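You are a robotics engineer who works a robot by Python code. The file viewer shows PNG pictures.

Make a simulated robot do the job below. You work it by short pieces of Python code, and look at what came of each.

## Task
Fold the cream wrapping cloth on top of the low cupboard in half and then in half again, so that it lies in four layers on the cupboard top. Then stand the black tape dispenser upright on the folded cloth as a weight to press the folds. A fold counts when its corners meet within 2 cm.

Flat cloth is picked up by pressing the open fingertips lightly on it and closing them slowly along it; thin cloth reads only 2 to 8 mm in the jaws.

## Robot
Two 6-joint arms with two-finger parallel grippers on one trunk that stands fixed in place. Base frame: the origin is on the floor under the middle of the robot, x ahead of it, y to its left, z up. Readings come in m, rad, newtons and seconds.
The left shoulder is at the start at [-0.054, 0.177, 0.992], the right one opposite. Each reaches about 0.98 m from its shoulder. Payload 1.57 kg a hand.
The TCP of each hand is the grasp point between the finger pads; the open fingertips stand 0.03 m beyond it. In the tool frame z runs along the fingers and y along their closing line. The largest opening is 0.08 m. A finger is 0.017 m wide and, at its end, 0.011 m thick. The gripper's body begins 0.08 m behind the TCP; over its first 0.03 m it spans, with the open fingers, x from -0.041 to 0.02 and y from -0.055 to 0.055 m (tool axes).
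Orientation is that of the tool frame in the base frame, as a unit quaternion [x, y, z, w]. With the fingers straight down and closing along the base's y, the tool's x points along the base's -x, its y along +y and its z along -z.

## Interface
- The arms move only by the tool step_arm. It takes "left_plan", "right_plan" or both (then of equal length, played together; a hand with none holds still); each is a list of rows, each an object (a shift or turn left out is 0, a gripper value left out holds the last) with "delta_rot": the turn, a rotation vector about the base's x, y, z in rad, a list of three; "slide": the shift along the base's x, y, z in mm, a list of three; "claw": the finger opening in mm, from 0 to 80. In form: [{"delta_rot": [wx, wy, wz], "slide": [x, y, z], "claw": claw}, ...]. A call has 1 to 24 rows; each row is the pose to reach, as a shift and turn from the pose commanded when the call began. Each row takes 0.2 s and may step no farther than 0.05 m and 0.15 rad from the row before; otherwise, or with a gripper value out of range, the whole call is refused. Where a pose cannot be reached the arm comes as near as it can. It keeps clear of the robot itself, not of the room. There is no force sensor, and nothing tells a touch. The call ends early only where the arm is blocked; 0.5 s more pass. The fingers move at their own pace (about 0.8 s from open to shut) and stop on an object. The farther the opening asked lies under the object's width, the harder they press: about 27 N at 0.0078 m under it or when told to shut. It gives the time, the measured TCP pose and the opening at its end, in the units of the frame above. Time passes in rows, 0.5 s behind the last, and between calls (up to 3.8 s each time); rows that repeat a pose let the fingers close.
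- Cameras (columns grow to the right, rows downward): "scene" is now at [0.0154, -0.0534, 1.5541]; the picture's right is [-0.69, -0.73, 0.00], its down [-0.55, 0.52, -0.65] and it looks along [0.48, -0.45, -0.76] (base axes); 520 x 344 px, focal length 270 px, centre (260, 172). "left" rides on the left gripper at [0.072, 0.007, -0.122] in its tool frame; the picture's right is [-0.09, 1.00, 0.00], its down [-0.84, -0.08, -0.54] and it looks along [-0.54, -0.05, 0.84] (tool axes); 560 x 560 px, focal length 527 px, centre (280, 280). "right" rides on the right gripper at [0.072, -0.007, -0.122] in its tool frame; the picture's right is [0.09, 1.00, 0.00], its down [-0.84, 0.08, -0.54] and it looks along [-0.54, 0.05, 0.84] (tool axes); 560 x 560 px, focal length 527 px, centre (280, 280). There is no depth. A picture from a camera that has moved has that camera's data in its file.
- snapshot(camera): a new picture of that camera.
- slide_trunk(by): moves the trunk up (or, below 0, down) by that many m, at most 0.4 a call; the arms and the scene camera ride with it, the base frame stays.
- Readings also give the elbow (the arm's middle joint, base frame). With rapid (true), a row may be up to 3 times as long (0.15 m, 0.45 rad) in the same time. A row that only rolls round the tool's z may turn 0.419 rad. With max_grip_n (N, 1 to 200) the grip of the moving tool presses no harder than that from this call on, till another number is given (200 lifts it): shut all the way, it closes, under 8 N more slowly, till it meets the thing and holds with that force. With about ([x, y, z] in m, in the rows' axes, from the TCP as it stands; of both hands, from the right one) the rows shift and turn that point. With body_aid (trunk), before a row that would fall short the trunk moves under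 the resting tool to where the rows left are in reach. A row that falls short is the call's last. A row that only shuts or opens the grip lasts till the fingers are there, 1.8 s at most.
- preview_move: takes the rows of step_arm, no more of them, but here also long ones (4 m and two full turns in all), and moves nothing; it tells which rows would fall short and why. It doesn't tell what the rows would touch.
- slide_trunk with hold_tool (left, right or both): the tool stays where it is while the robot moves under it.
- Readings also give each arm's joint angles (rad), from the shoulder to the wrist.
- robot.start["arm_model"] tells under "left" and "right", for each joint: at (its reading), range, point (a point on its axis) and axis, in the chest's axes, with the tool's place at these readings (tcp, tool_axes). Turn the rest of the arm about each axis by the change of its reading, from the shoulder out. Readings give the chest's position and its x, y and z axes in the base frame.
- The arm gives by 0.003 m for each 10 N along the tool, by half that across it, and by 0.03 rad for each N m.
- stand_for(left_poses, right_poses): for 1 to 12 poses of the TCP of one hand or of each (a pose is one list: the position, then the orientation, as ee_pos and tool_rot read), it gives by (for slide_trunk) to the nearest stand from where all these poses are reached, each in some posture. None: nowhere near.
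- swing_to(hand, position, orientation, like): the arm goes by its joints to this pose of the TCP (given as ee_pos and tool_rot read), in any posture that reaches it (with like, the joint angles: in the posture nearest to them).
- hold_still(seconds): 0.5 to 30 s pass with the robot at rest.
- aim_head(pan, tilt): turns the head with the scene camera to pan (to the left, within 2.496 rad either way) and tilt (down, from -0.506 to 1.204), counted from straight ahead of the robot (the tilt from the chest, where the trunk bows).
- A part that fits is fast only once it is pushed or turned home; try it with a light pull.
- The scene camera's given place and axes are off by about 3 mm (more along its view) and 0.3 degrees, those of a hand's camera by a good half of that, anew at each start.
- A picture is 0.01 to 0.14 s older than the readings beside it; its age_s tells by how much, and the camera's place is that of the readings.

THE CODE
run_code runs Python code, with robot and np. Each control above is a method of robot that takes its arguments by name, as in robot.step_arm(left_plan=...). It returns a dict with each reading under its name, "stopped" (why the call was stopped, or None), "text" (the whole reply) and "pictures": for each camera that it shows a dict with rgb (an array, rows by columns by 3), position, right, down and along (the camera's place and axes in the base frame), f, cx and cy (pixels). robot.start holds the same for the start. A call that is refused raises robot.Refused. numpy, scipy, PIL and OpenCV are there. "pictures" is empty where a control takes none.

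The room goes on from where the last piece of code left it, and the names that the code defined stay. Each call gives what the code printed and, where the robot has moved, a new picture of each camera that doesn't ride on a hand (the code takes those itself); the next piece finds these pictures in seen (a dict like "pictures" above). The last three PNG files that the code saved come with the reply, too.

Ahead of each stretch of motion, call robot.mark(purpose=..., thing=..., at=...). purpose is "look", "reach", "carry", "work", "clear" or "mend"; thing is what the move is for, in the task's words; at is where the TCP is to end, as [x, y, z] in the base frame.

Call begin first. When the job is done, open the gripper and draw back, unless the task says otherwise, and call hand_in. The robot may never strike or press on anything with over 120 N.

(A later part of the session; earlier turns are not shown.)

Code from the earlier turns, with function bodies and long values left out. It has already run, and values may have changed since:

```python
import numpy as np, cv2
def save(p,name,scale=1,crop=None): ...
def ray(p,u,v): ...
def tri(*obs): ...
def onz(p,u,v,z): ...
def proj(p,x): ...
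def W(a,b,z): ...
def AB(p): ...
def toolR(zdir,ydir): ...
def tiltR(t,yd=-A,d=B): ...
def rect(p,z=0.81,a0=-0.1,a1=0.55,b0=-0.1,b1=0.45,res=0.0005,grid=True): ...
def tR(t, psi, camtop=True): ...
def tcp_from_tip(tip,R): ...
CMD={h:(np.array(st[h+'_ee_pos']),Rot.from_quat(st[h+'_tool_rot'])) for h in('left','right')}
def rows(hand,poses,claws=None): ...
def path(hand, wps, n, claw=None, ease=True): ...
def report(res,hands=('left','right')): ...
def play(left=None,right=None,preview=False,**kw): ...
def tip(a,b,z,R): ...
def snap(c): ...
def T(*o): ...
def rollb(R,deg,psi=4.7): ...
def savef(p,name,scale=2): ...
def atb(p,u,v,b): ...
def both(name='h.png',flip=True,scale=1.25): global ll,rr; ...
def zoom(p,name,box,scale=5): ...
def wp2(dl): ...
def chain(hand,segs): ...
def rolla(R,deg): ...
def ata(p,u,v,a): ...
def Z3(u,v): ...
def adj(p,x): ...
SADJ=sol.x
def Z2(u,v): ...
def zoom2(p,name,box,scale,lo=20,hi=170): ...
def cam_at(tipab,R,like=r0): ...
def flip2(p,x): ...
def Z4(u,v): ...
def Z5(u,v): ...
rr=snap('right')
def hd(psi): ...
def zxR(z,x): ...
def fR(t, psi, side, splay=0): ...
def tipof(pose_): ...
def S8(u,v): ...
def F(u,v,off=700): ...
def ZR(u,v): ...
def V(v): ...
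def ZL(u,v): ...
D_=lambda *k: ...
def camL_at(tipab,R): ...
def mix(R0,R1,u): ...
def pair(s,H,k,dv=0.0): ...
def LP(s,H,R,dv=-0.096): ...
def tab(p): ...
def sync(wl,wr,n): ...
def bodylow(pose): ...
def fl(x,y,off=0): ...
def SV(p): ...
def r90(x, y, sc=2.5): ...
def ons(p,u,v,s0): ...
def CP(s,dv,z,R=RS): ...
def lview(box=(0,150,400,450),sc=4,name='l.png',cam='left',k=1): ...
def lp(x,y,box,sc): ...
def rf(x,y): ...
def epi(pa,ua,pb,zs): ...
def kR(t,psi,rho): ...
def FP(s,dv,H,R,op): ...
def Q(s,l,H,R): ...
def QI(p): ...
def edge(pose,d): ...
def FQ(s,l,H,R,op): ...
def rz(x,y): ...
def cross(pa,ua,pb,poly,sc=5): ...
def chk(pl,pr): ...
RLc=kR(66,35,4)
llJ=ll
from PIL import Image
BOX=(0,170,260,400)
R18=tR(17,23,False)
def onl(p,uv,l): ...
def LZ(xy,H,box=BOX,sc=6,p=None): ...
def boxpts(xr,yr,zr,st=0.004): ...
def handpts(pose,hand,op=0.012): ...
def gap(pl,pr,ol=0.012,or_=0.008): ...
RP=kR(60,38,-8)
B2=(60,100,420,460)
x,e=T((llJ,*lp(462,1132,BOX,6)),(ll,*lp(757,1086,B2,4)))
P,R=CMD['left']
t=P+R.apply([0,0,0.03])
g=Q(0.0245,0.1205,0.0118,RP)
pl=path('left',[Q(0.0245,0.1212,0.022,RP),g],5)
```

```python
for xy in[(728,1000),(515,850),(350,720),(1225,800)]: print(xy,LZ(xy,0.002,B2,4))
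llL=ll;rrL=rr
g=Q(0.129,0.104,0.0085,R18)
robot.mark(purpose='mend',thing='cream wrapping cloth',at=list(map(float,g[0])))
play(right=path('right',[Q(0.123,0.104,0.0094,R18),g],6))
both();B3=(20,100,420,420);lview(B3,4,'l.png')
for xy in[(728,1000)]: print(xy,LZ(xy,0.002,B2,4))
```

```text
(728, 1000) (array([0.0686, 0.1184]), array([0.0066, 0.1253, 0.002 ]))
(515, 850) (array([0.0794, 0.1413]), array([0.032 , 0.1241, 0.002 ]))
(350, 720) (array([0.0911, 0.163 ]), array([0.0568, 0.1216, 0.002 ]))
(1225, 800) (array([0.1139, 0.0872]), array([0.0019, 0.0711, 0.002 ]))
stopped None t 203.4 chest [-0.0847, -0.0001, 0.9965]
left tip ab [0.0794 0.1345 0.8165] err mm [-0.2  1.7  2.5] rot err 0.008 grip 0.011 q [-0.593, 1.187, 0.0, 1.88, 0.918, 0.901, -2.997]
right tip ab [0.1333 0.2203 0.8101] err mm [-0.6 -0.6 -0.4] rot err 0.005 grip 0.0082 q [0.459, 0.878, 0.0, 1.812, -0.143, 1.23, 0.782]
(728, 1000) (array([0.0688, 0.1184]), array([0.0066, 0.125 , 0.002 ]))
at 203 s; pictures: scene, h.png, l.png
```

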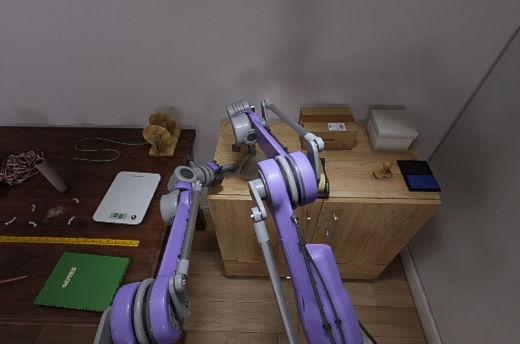

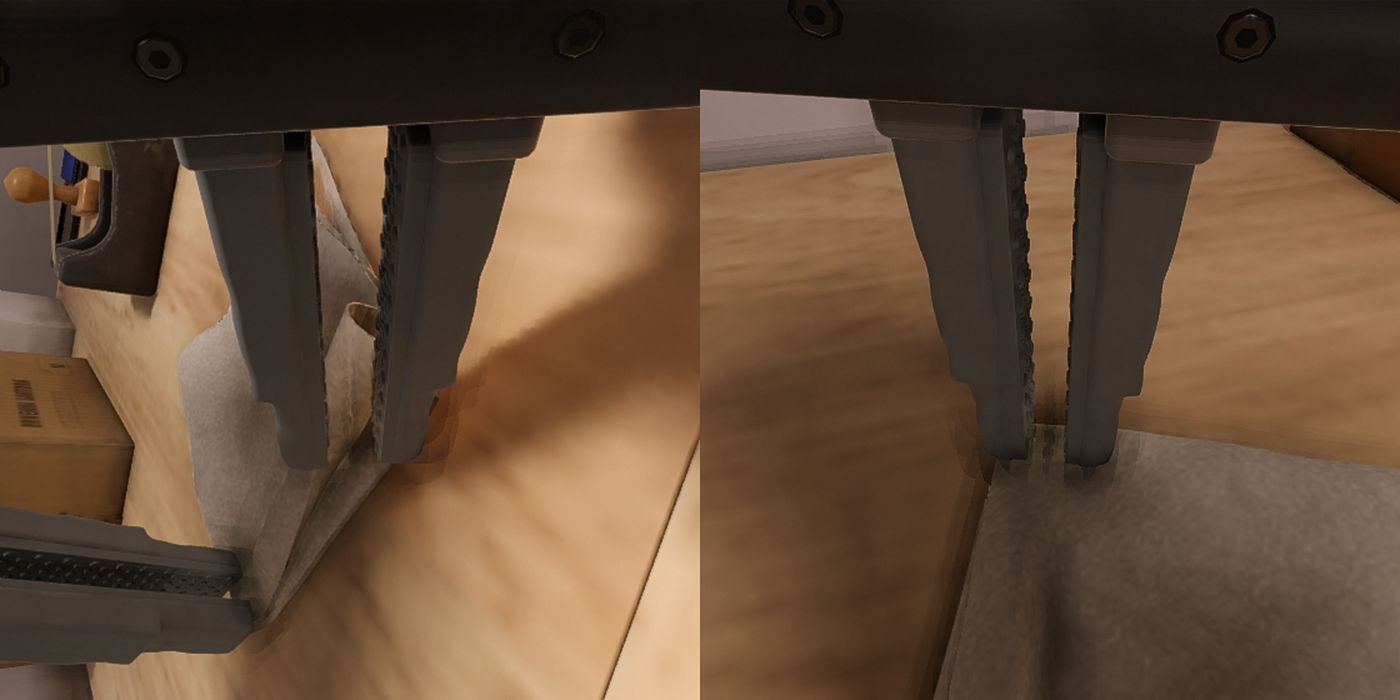

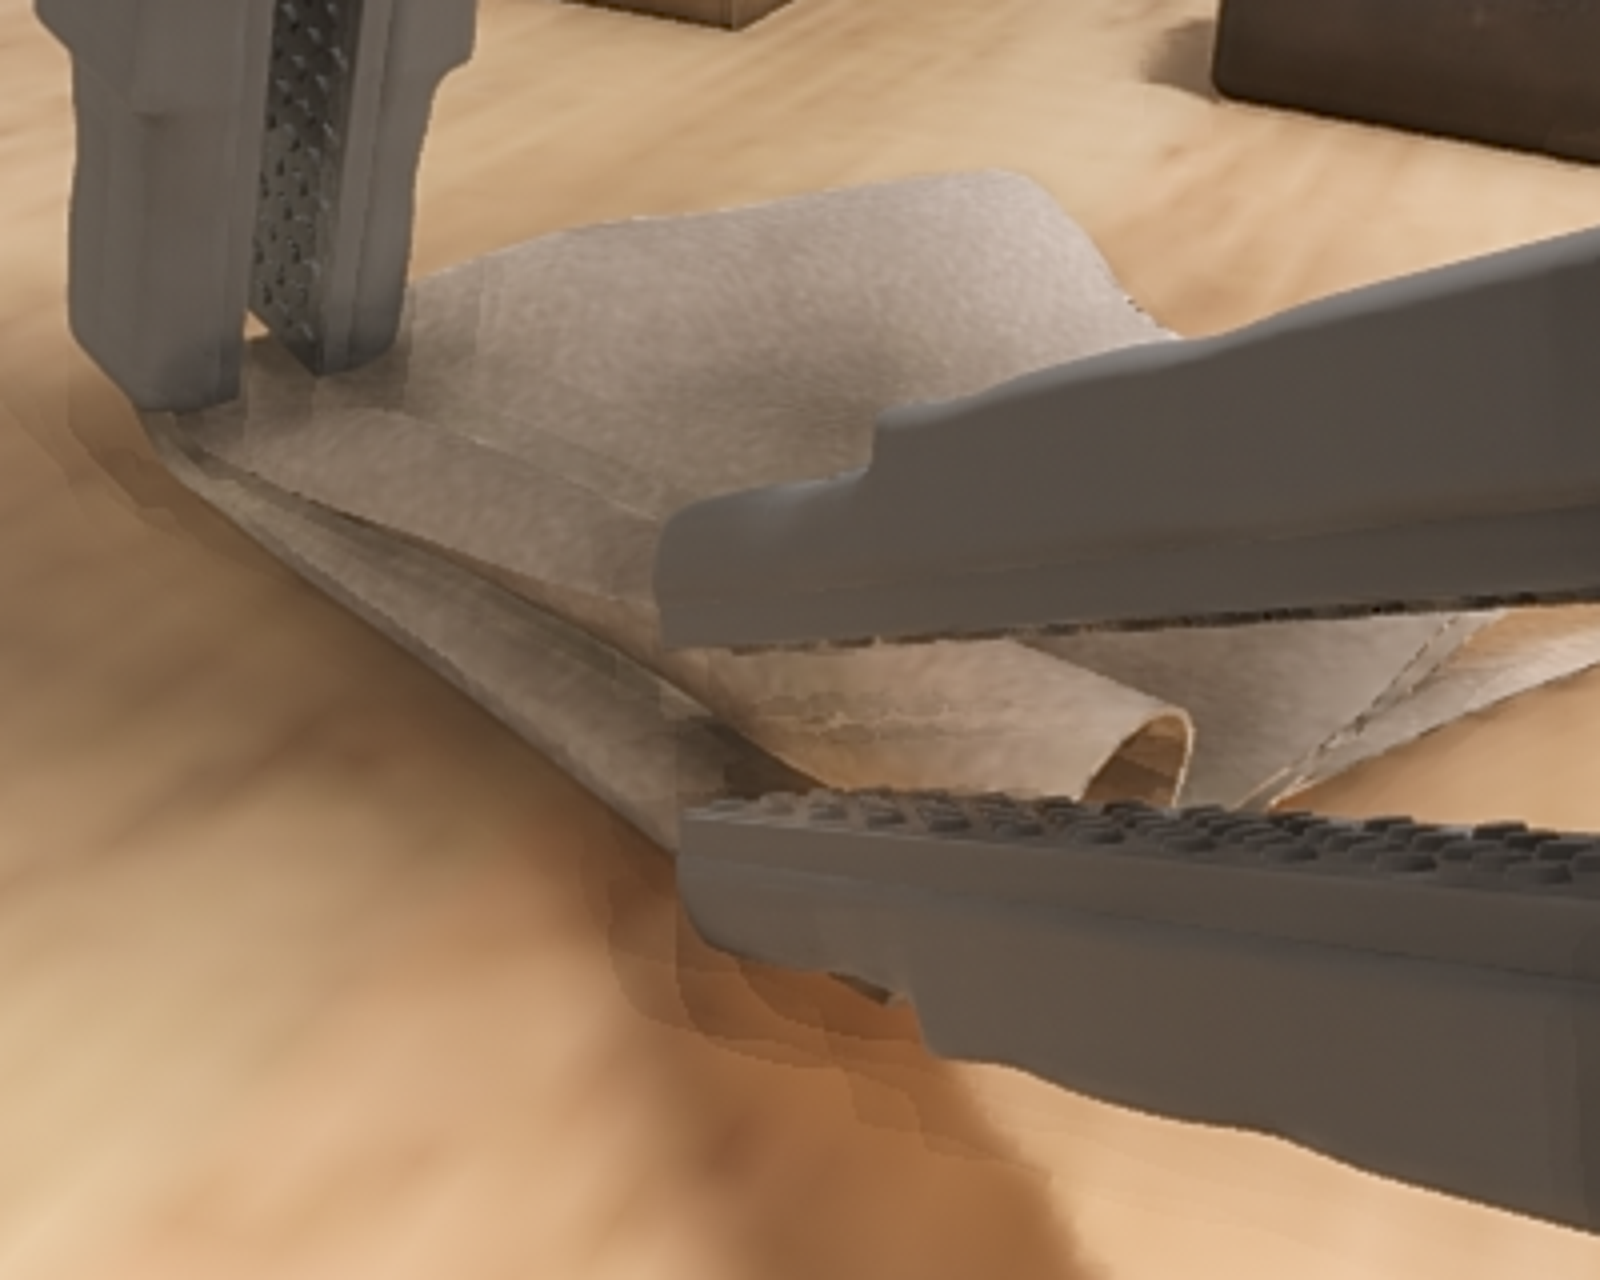

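```python
g=Q(0.1295,0.104,0.0055,R18)
gl=Q(0.016,0.122,0.042,RP)
robot.mark(purpose='mend',thing='cream wrapping cloth',at=list(map(float,gl[0])))
pr=chain('right',[([g],3,None),([g],5,None)])
pl=chain('left',[([CMD['left']],3,None),([Q(0.0235,0.122,0.024,RP),gl],5,None)])
print([gap(a,b) for a,b in zip(pl[0],pr[0])])
play(left=pl,right=pr)
both();B4=(20,120,440,500);lview(B4,4,'l.png')
```

```text
[np.float64(0.027), np.float64(0.026), np.float64(0.026), np.float64(0.023), np.float64(0.022), np.float64(0.024), np.float64(0.024), np.float64(0.022)]
stopped None t 205.3 chest [-0.0844, -0.0003, 0.9966]
left tip ab [0.0766 0.1264 0.8425] err mm [ 1.5  0.9 -1.5] rot err 0.002 grip 0.0128 q [-0.59, 1.108, 0.0, 1.866, 0.911, 0.906, -2.997]
right tip ab [0.1335 0.2202 0.8075] err mm [-0.7 -1.2  0. ] rot err 0.004 grip 0.0082 q [0.459, 0.883, 0.0, 1.815, -0.143, 1.23, 0.782]
at 205 s; pictures: scene, h.png, l.png
```

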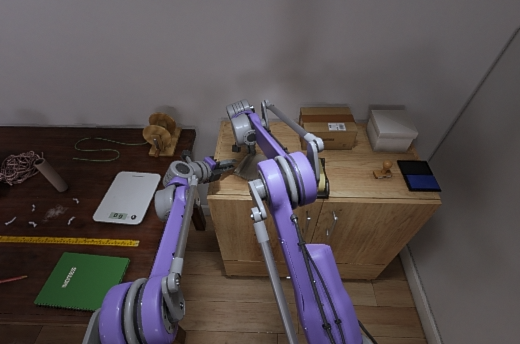

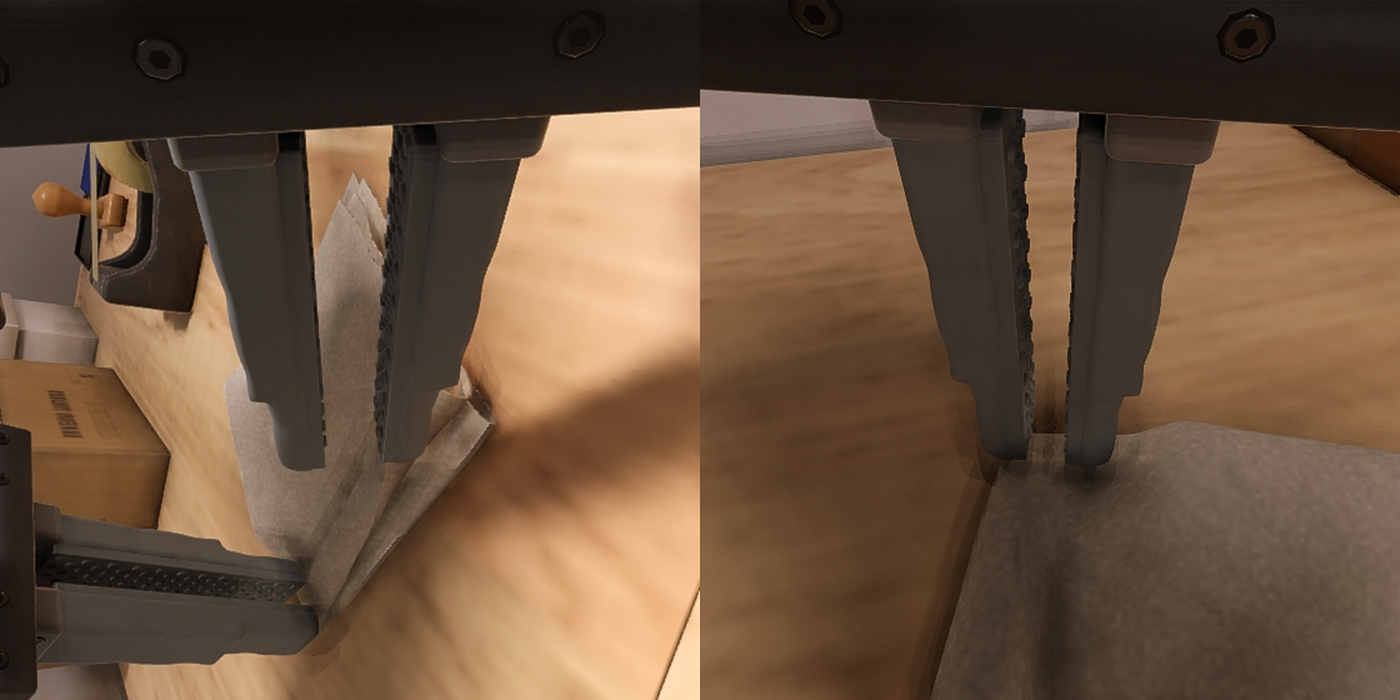

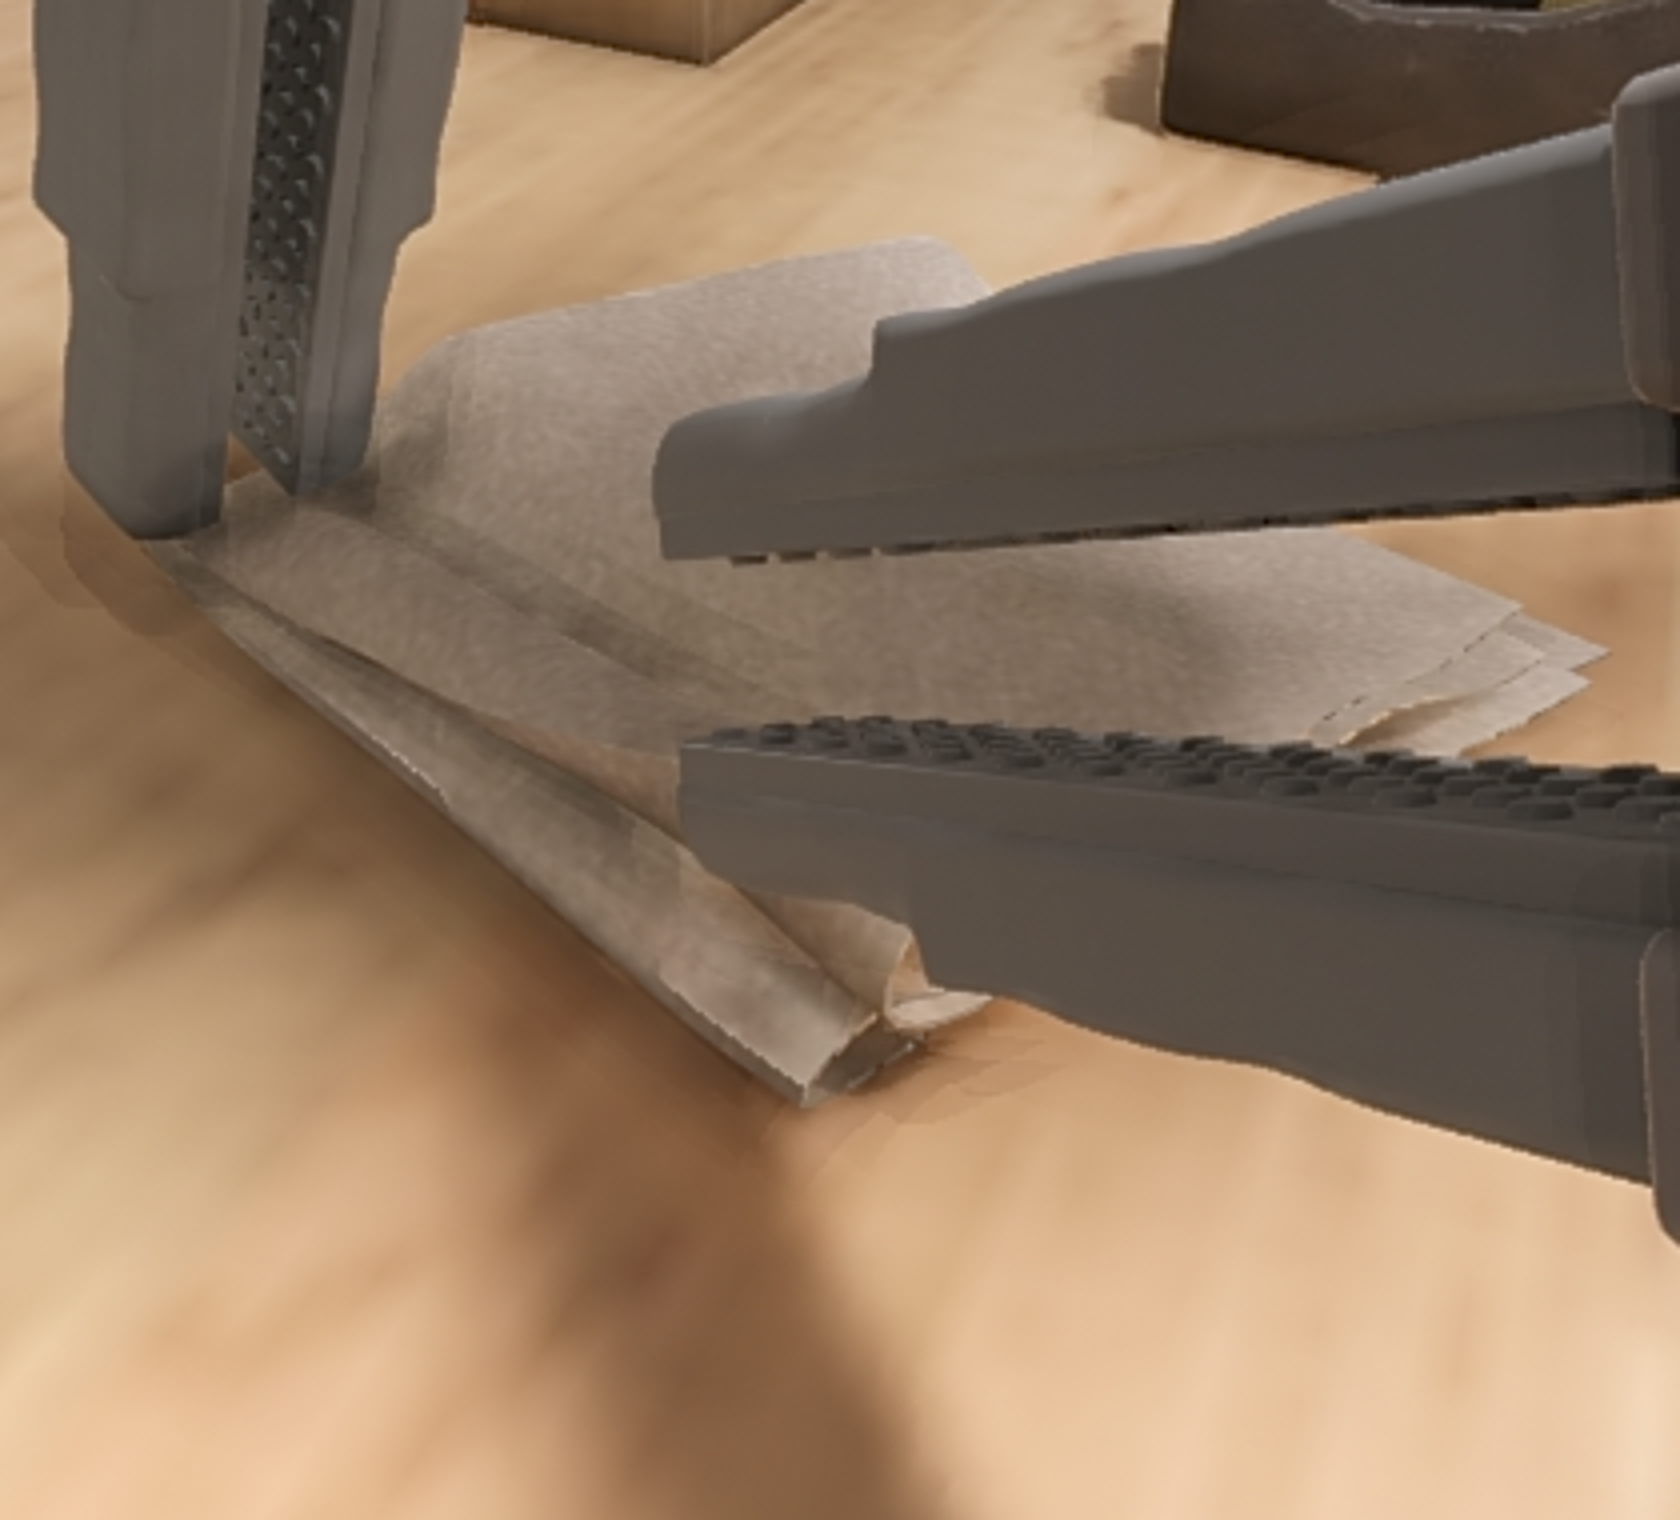

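```python
for nm,xy,Hs in[('NM',(805,1100),(0.002,0.004)),('NM top',(875,1013),(0.006,0.009)),('FM left',(886,1000),(0.006,0.009,0.012)),('FM bottom',(925,1030),(0.002,0.005)),('c top',(1522,605),(0.005,0.008)),('c2',(1610,652),(0.002,0.004)),('c3',(1590,682),(0.001,0.003)),('c4',(1550,660),(0.003,0.005))]:
    print(nm,[LZ(xy,H,B4,4)[1] for H in Hs])
llM=ll
lview((330,230,450,330),12,'l.png')
```

```text
NM [array([0.0059, 0.1231, 0.002 ]), array([0.0043, 0.1246, 0.004 ])]
NM top [array([0.0076, 0.1141, 0.006 ]), array([0.0051, 0.1167, 0.009 ])]
FM left [array([0.0083, 0.1122, 0.006 ]), array([0.0058, 0.1148, 0.009 ]), array([0.0034, 0.1173, 0.012 ])]
FM bottom [array([0.0064, 0.1091, 0.002 ]), array([0.004 , 0.1117, 0.005 ])]
c top [array([0.0182, 0.0005, 0.005 ]), array([0.0155, 0.0057, 0.008 ])]
c2 [array([ 0.0074, -0.0031,  0.002 ]), array([0.0059, 0.0003, 0.004 ])]
c3 [array([0.0056, 0.0037, 0.001 ]), array([0.0041, 0.007 , 0.003 ])]
c4 [array([0.0099, 0.0063, 0.003 ]), array([0.0083, 0.0096, 0.005 ])]
at 205 s; pictures: l.png
```

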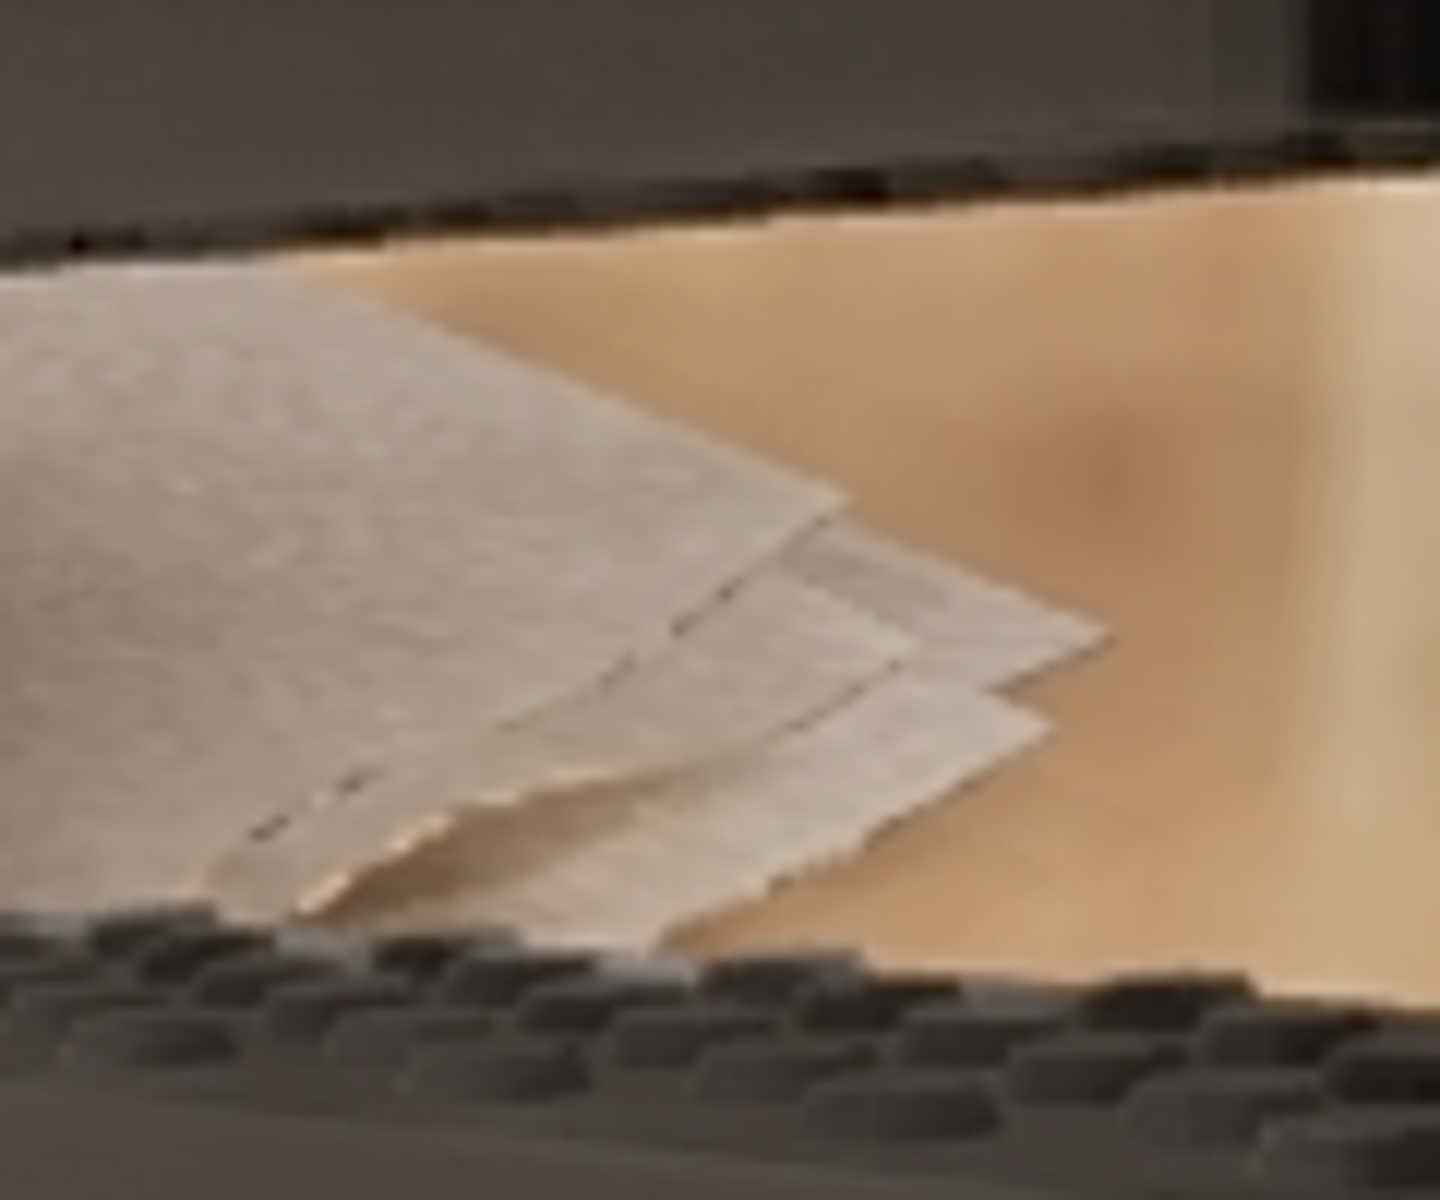

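```python
s0=robot.start['pictures']['scene']
p=adj(s0,SADJ)
u,v=proj(p,W(0.375,0.08,0.83))[:2]
print(u,v)
a=(255*(s0['rgb']/255)**0.6).astype(np.uint8)
DB=(int(u)-40,int(v)-40,int(u)+40,int(v)+40)
Image.fromarray(a).crop(DB).resize((1120,1120),Image.BICUBIC).save('s.png');print(DB)
lview((260,40,440,220),7,'l.png')
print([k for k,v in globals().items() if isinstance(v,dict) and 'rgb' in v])
```

```text
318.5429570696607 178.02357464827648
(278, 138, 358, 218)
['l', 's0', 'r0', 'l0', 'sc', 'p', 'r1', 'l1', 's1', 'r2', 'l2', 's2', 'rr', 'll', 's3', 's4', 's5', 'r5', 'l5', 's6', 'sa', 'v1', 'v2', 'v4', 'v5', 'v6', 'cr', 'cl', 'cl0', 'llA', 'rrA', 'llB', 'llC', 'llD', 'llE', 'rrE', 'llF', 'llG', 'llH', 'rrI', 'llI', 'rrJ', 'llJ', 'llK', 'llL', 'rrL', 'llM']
at 205 s; pictures: s.png, l.png
```

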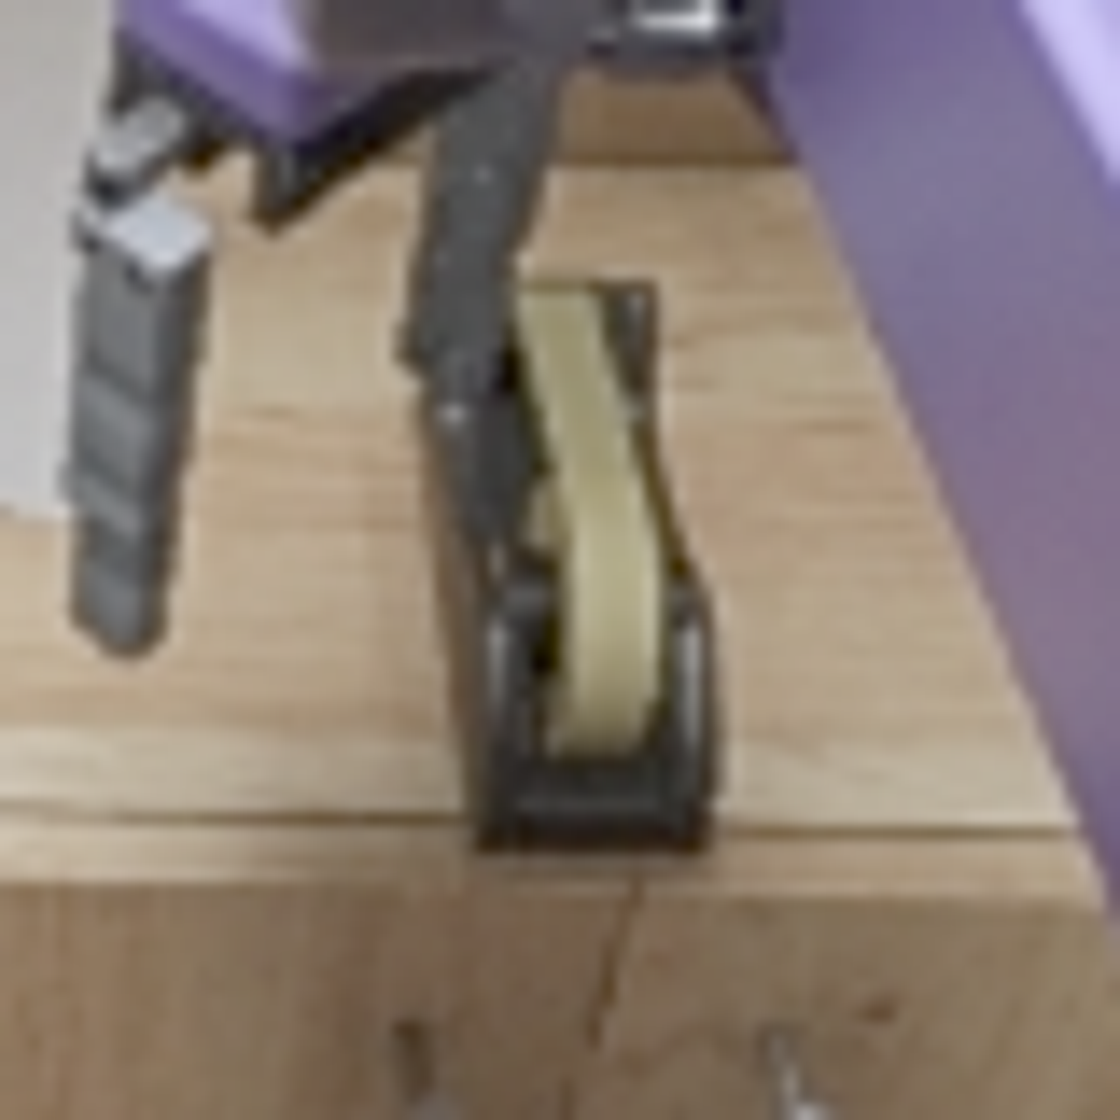

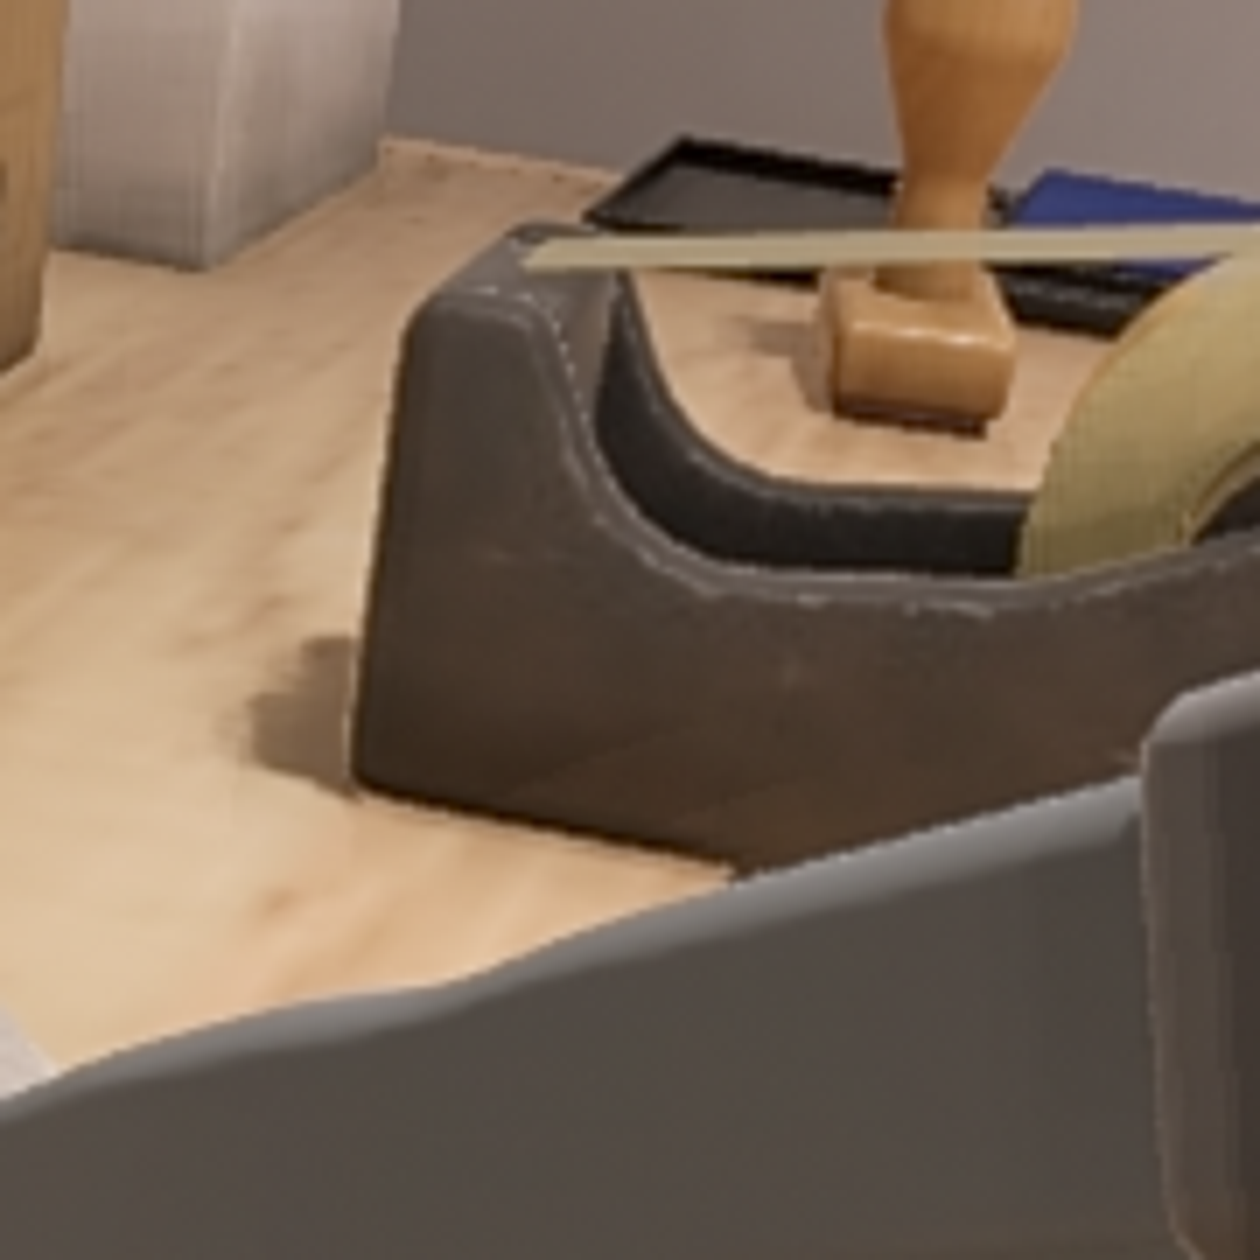

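```python
def SZ(xy,z): return AB(onz(p,278+xy[0]/14,138+xy[1]/14,z)).round(4)
print('front L',SZ((478,850),0.8005),'front R',SZ((708,850),0.8005))
print('tower R',[SZ((655,283),z) for z in(0.85,0.86)],'tape end',[SZ((560,287),z) for z in(0.85,0.86)])
B5=(260,40,440,220)
def LA(xy,z): return AB(onz(llM,*lp(*xy,B5,7),z)).round(4)
for z in(0.8005,0.803): print(z,'far-left bottom',LA((355,782),z),'mid',LA((730,875),z))
def ona(pic,uv,a):
    x0=AB(onz(pic,*uv,0.80));x1=AB(onz(pic,*uv,0.85));k=(a-x0[0])/(x1[0]-x0[0]);return (x0+k*(x1-x0)).round(4)
for nm,xy,a in[('tower top L',(430,305),0.345),('wall low',(750,590),0.345),('wall',(1000,605),0.345),('wall',(1250,550),0.345),('tape end L',(525,268),0.362),('tape',(1250,250),0.362),('roll front',(1025,570),0.362),('bottom',(355,782),0.345),('bottom',(730,875),0.345)]:
    print(nm,ona(llM,lp(*xy,B5,7),a))
# which stored pictures show the dispenser?
ims=[]
for k in ['r0','r1','r2','r5','l1','l2','l5','llA','llB','llC','llD','llE','llF','llG','llH','llI','rrA','rrE','rrI','cr','cl']:
    q=globals()[k]
    try:
        uv=proj(q,W(0.372,0.07,0.83));d=(W(0.372,0.07,0.83)-q['position'])@q['along']
        if d>0 and 0<uv[0]<560 and 0<uv[1]<560: print(k,np.round(uv,0),round(d,2))
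    except Exception as e: print(k,e)
```

```text
front L [0.351  0.0118 0.8005] front R [0.407  0.0138 0.8005]
tower R [array([0.4023, 0.1577, 0.85  ]), array([0.3995, 0.148 , 0.86  ])] tape end [array([0.3776, 0.1555, 0.85  ]), array([0.3751, 0.1458, 0.86  ])]
0.8005 far-left bottom [0.3538 0.1572 0.8005] mid [0.348  0.1121 0.8005]
0.803 far-left bottom [0.3462 0.1556 0.803 ] mid [0.3406 0.1114 0.803 ]
tower top L [0.345  0.1545 0.8554]
wall low [0.345  0.1156 0.8324]
wall [0.345  0.0896 0.8357]
wall [0.345  0.0663 0.8456]
tape end L [0.362  0.1482 0.8574]
tape [0.362  0.0737 0.8711]
roll front [0.362  0.0886 0.8356]
bottom [0.345  0.1553 0.8034]
bottom [0.345  0.1118 0.8015]
r0 [17. 95.] 0.33
llA [345. 335.] 0.46
llB [332. 349.] 0.44
llC [464. 373.] 0.4
llD [324. 359.] 0.45
llE [324. 359.] 0.45
llF [327. 444.] 0.42
llG [342. 525.] 0.38
llH [326. 461.] 0.43
llI [166. 426.] 0.41
cr [ 50. 131.] 0.42
at 205 s; pictures: none, as the robot has not moved
```

```python
RD=tR(0,0,False)
gr=tip(0.379,0.055,0.918,RD)
gl=tip(-0.015,-0.02,0.925,RLc)
pr=chain('right',[([Q(0.129,0.104,0.030,R18)],3,8),([tip(0.165,0.205,0.885,tR(14,20,False)),tip(0.27,0.135,0.935,tR(7,10,False)),gr],13,80)])
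pl=chain('left',[([Q(-0.01,0.128,0.056,RP)],3,12),([gl],9,70),([gl],4,70)])
print([gap(a,b,c/1000,d/1000) for a,b,c,d in zip(pl[0],pr[0],pl[1],pr[1])])
play(left=pl,right=pr,preview=True)
```

```text
[np.float64(0.028), np.float64(0.037), np.float64(0.043), np.float64(0.059), np.float64(0.08), np.float64(0.104), np.float64(0.131), np.float64(0.161), np.float64(0.195), np.float64(0.229), np.float64(0.254), np.float64(0.276), np.float64(0.289), np.float64(0.302), np.float64(0.313), np.float64(0.321)]
every row is in reach
at 205 s; pictures: scene
```

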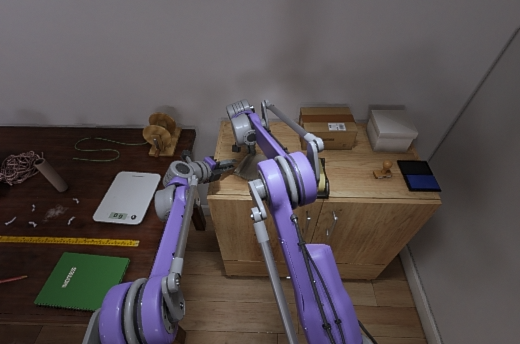

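```python
robot.mark(purpose='reach',thing='black tape dispenser',at=list(map(float,gr[0])))
play(left=pl,right=pr)
both();B6=(0,130,420,450);lview(B6,4,'l.png')
```

```text
stopped None t 209.0 chest [-0.0843, -0.0004, 0.9966]
left tip ab [-0.0143 -0.0215  0.9247] err mm [ 0.7 -1.5 -0.4] rot err 0.004 grip 0.0704 q [-0.387, 0.639, 0.0, 2.121, 1.107, 1.011, -2.965]
right tip ab [0.3794 0.0552 0.9185] err mm [0.4 0.2 0.5] rot err 0.001 grip 0.08 q [0.915, 0.377, 0.0, 1.878, 0.113, 1.484, -0.126]
at 209 s; pictures: scene, h.png, l.png
```

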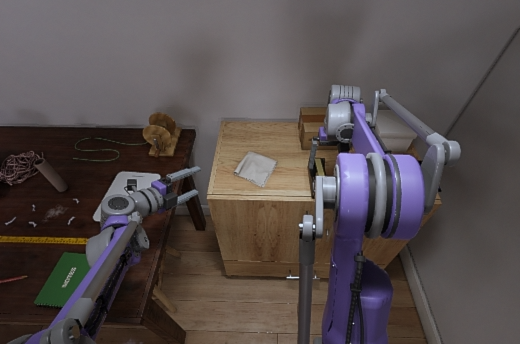

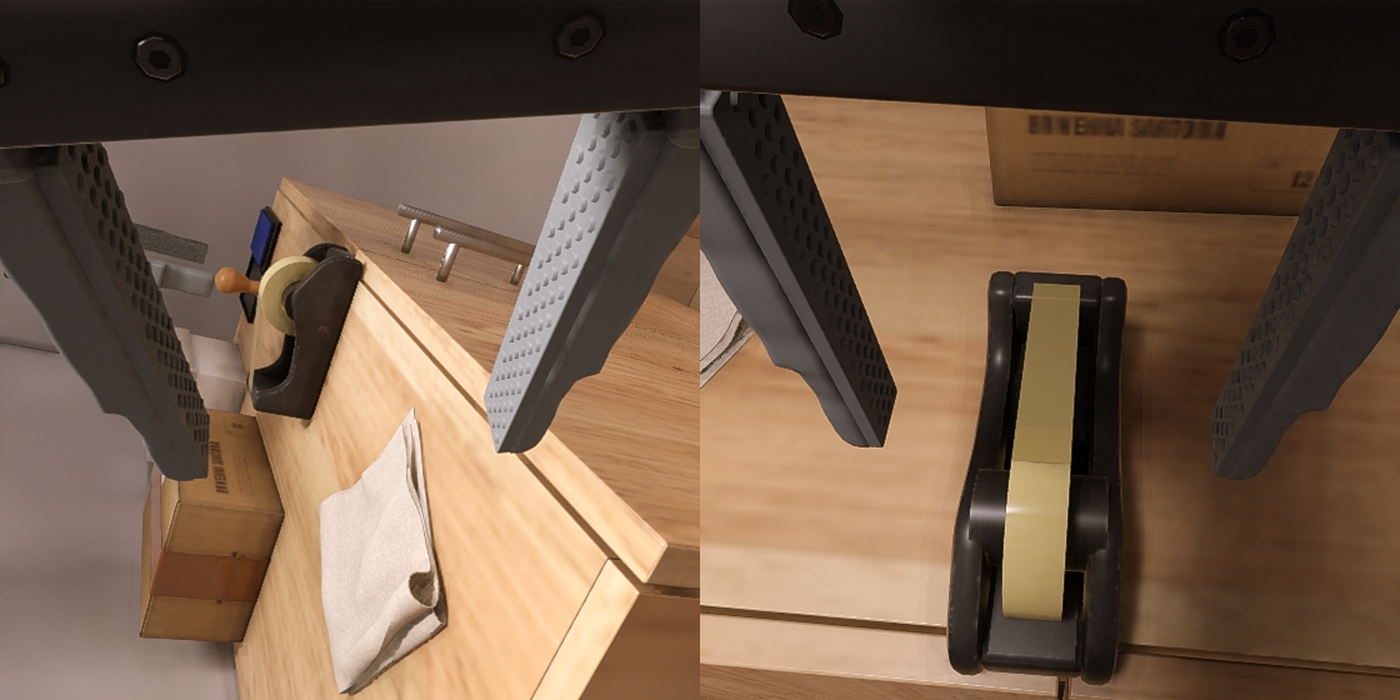

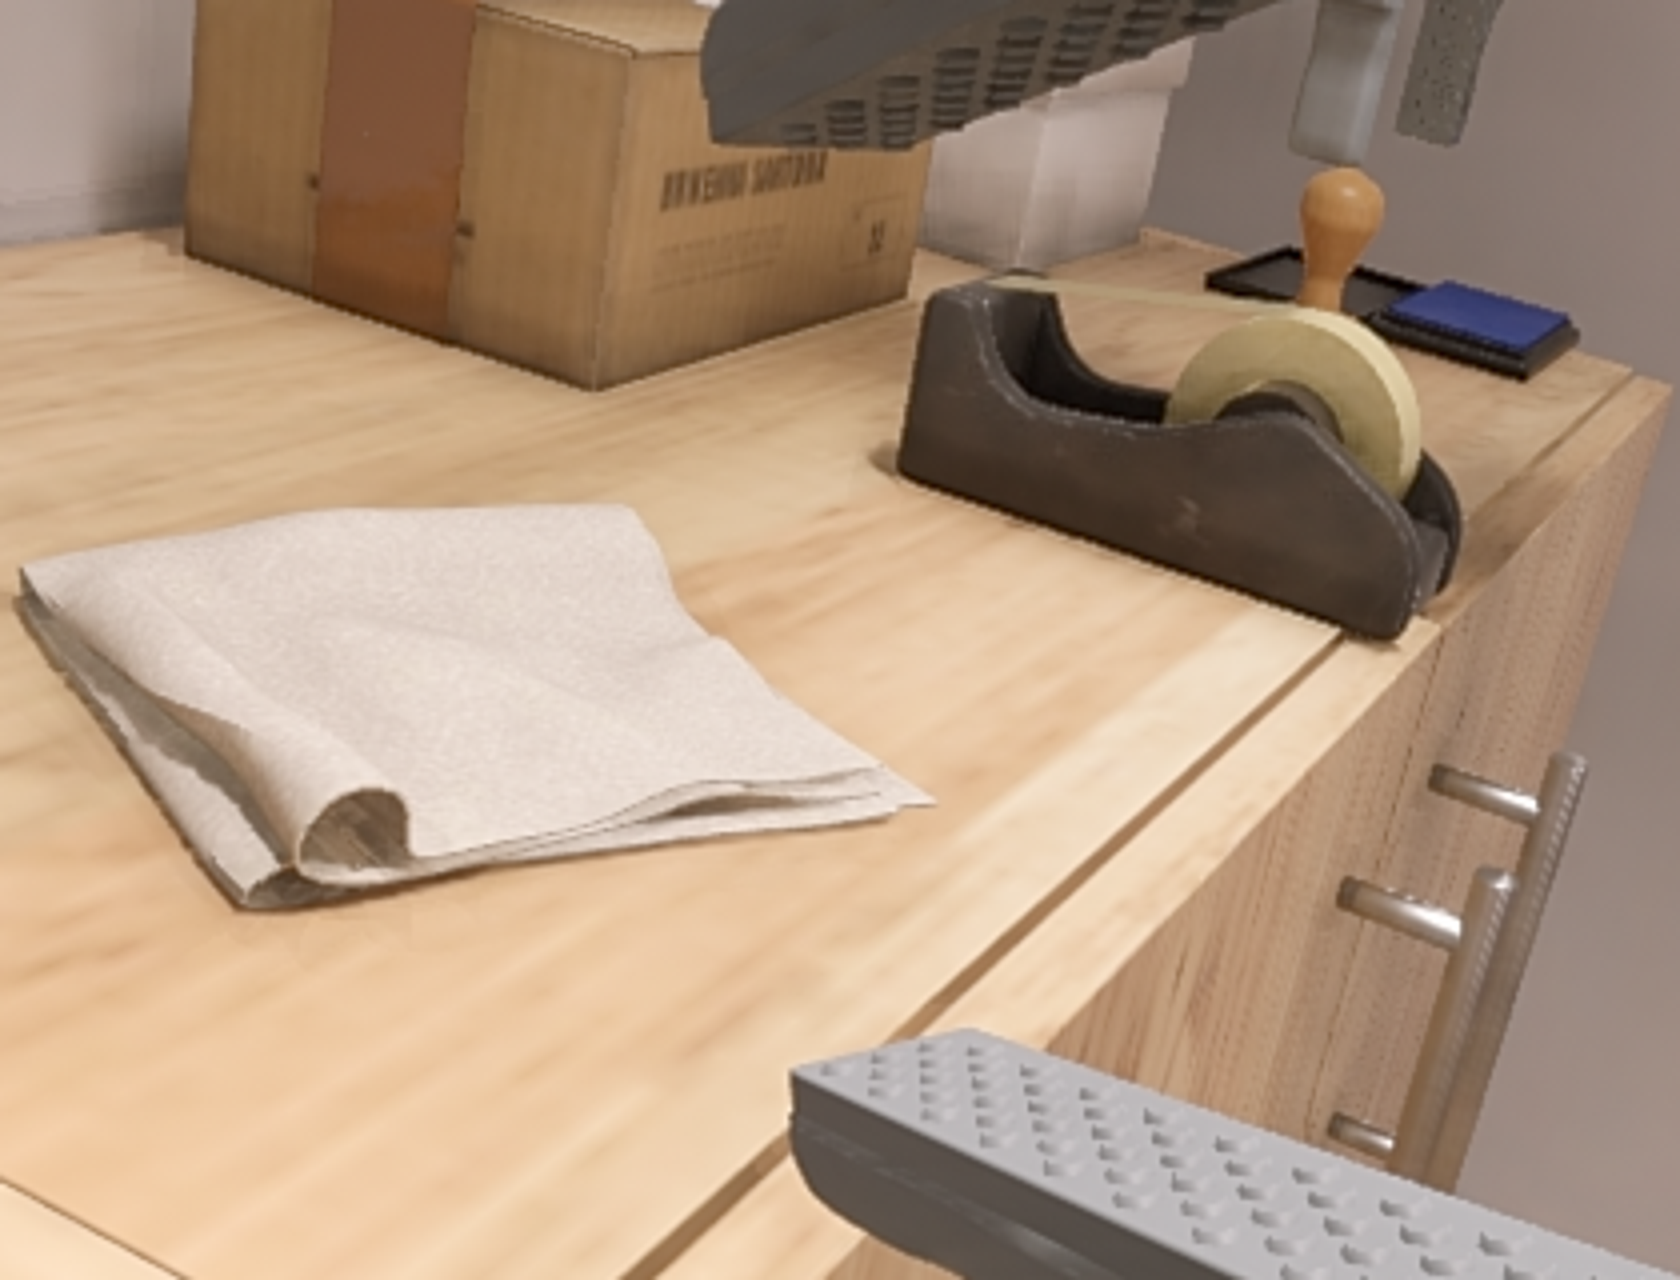

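```python
llN=ll;rrN=rr;scN=adj(snap('scene'),SADJ)
def ons(pic,uv,s):
    q0=QI(AB(onz(pic,*uv,0.80)));q1=QI(AB(onz(pic,*uv,0.83)));k=(s-q0[0])/(q1[0]-q0[0]);return (q0+k*(q1-q0)).round(4)
x,e=T((llM,*lp(805,1100,B4,4)),(llN,*lp(243,902,B6,4)));print('NM',QI(x),e)
x,e=T((llM,*lp(886,1000,B4,4)),(llN,*lp(299,858,B6,4)));print('FM left',QI(x),e)
for xy in[(243,902),(299,858),(310,820),(350,790),(400,797),(412,855),(340,882)]: print(xy,ons(llN,lp(*xy,B6,4),0.003))
for nm,xy,H in[('top',(876,767),0.006),('2nd',(884,795),0.004),('c',(935,803),0.002),('c',(897,815),0.002),('apex',(20,568),0.009),('apex base',(18,600),0.002)]: print(nm,LZ(xy,H,B6,4,llN))
# dispenser
for nm,xy,z in[('tower L',(989,285),0.853),('tower R',(1127,288),0.853),('tower far',(1058,273),0.856),('hump L',(957,540),0.846),('hump R',(1124,545),0.846),('front L',(948,650),0.83),('front R',(1118,660),0.83),('front',(1030,678),0.82),('tape end',(1057,284),0.858),('tape',(1040,462),0.872)]:
    print(nm,AB(onz(rrN,*fl(*xy,700),z)).round(4))
for nm,xy in[('far bottom',(900,472)),('front bottom',(1395,640)),('hump top',(1295,425)),('mid wall',(1170,435))]: print(nm,ona(llN,lp(*xy,B6,4),0.350))
Image.fromarray(rect(scN,z=0.808,a0=0.02,a1=0.30,b0=0.0,b1=0.28,res=0.00025)).save('s.png')
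lview((0,240,250,370),6,'l.png')
```

```text
NM [0.0053 0.1245 0.0016] [0.0013, 0.0013]
FM left [0.0048 0.1166 0.0087] [0.0016, 0.0016]
(243, 902) [0.003  0.1264 0.0022]
(299, 858) [0.003  0.1185 0.0086]
(310, 820) [0.003  0.1172 0.0151]
(350, 790) [0.003  0.1114 0.0196]
(400, 797) [0.003  0.1035 0.0173]
(412, 855) [0.003  0.1007 0.0064]
(340, 882) [0.003  0.1118 0.0033]
top (array([0.1731, 0.0657]), array([0.0126, 0.0076, 0.006 ]))
2nd (array([0.1679, 0.0605]), array([0.0055, 0.0105, 0.004 ]))
c (array([0.1759, 0.0535]), array([0.0033, 0.0003, 0.002 ]))
c (array([0.1663, 0.0564]), array([0.0011, 0.0104, 0.002 ]))
apex (array([0.1161, 0.2212]), array([0.1203, 0.1207, 0.009 ]))
apex base (array([0.1165, 0.222 ]), array([0.1212, 0.1206, 0.002 ]))
tower L [0.3434 0.1512 0.853 ]
tower R [0.4009 0.1549 0.853 ]
tower far [0.3718 0.1578 0.856 ]
hump L [0.347  0.0462 0.846 ]
hump R [0.4036 0.0498 0.846 ]
front L [0.3475 0.014  0.83  ]
front R [0.4042 0.0162 0.83  ]
front [0.3753 0.0093 0.82  ]
tape end [0.372  0.1504 0.858 ]
tape [0.3737 0.0661 0.872 ]
far bottom [0.35   0.1596 0.8004]
front bottom [0.35   0.0121 0.8013]
hump top [0.35   0.0517 0.8477]
mid wall [0.35   0.0841 0.8349]
at 209 s; pictures: s.png, l.png
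```

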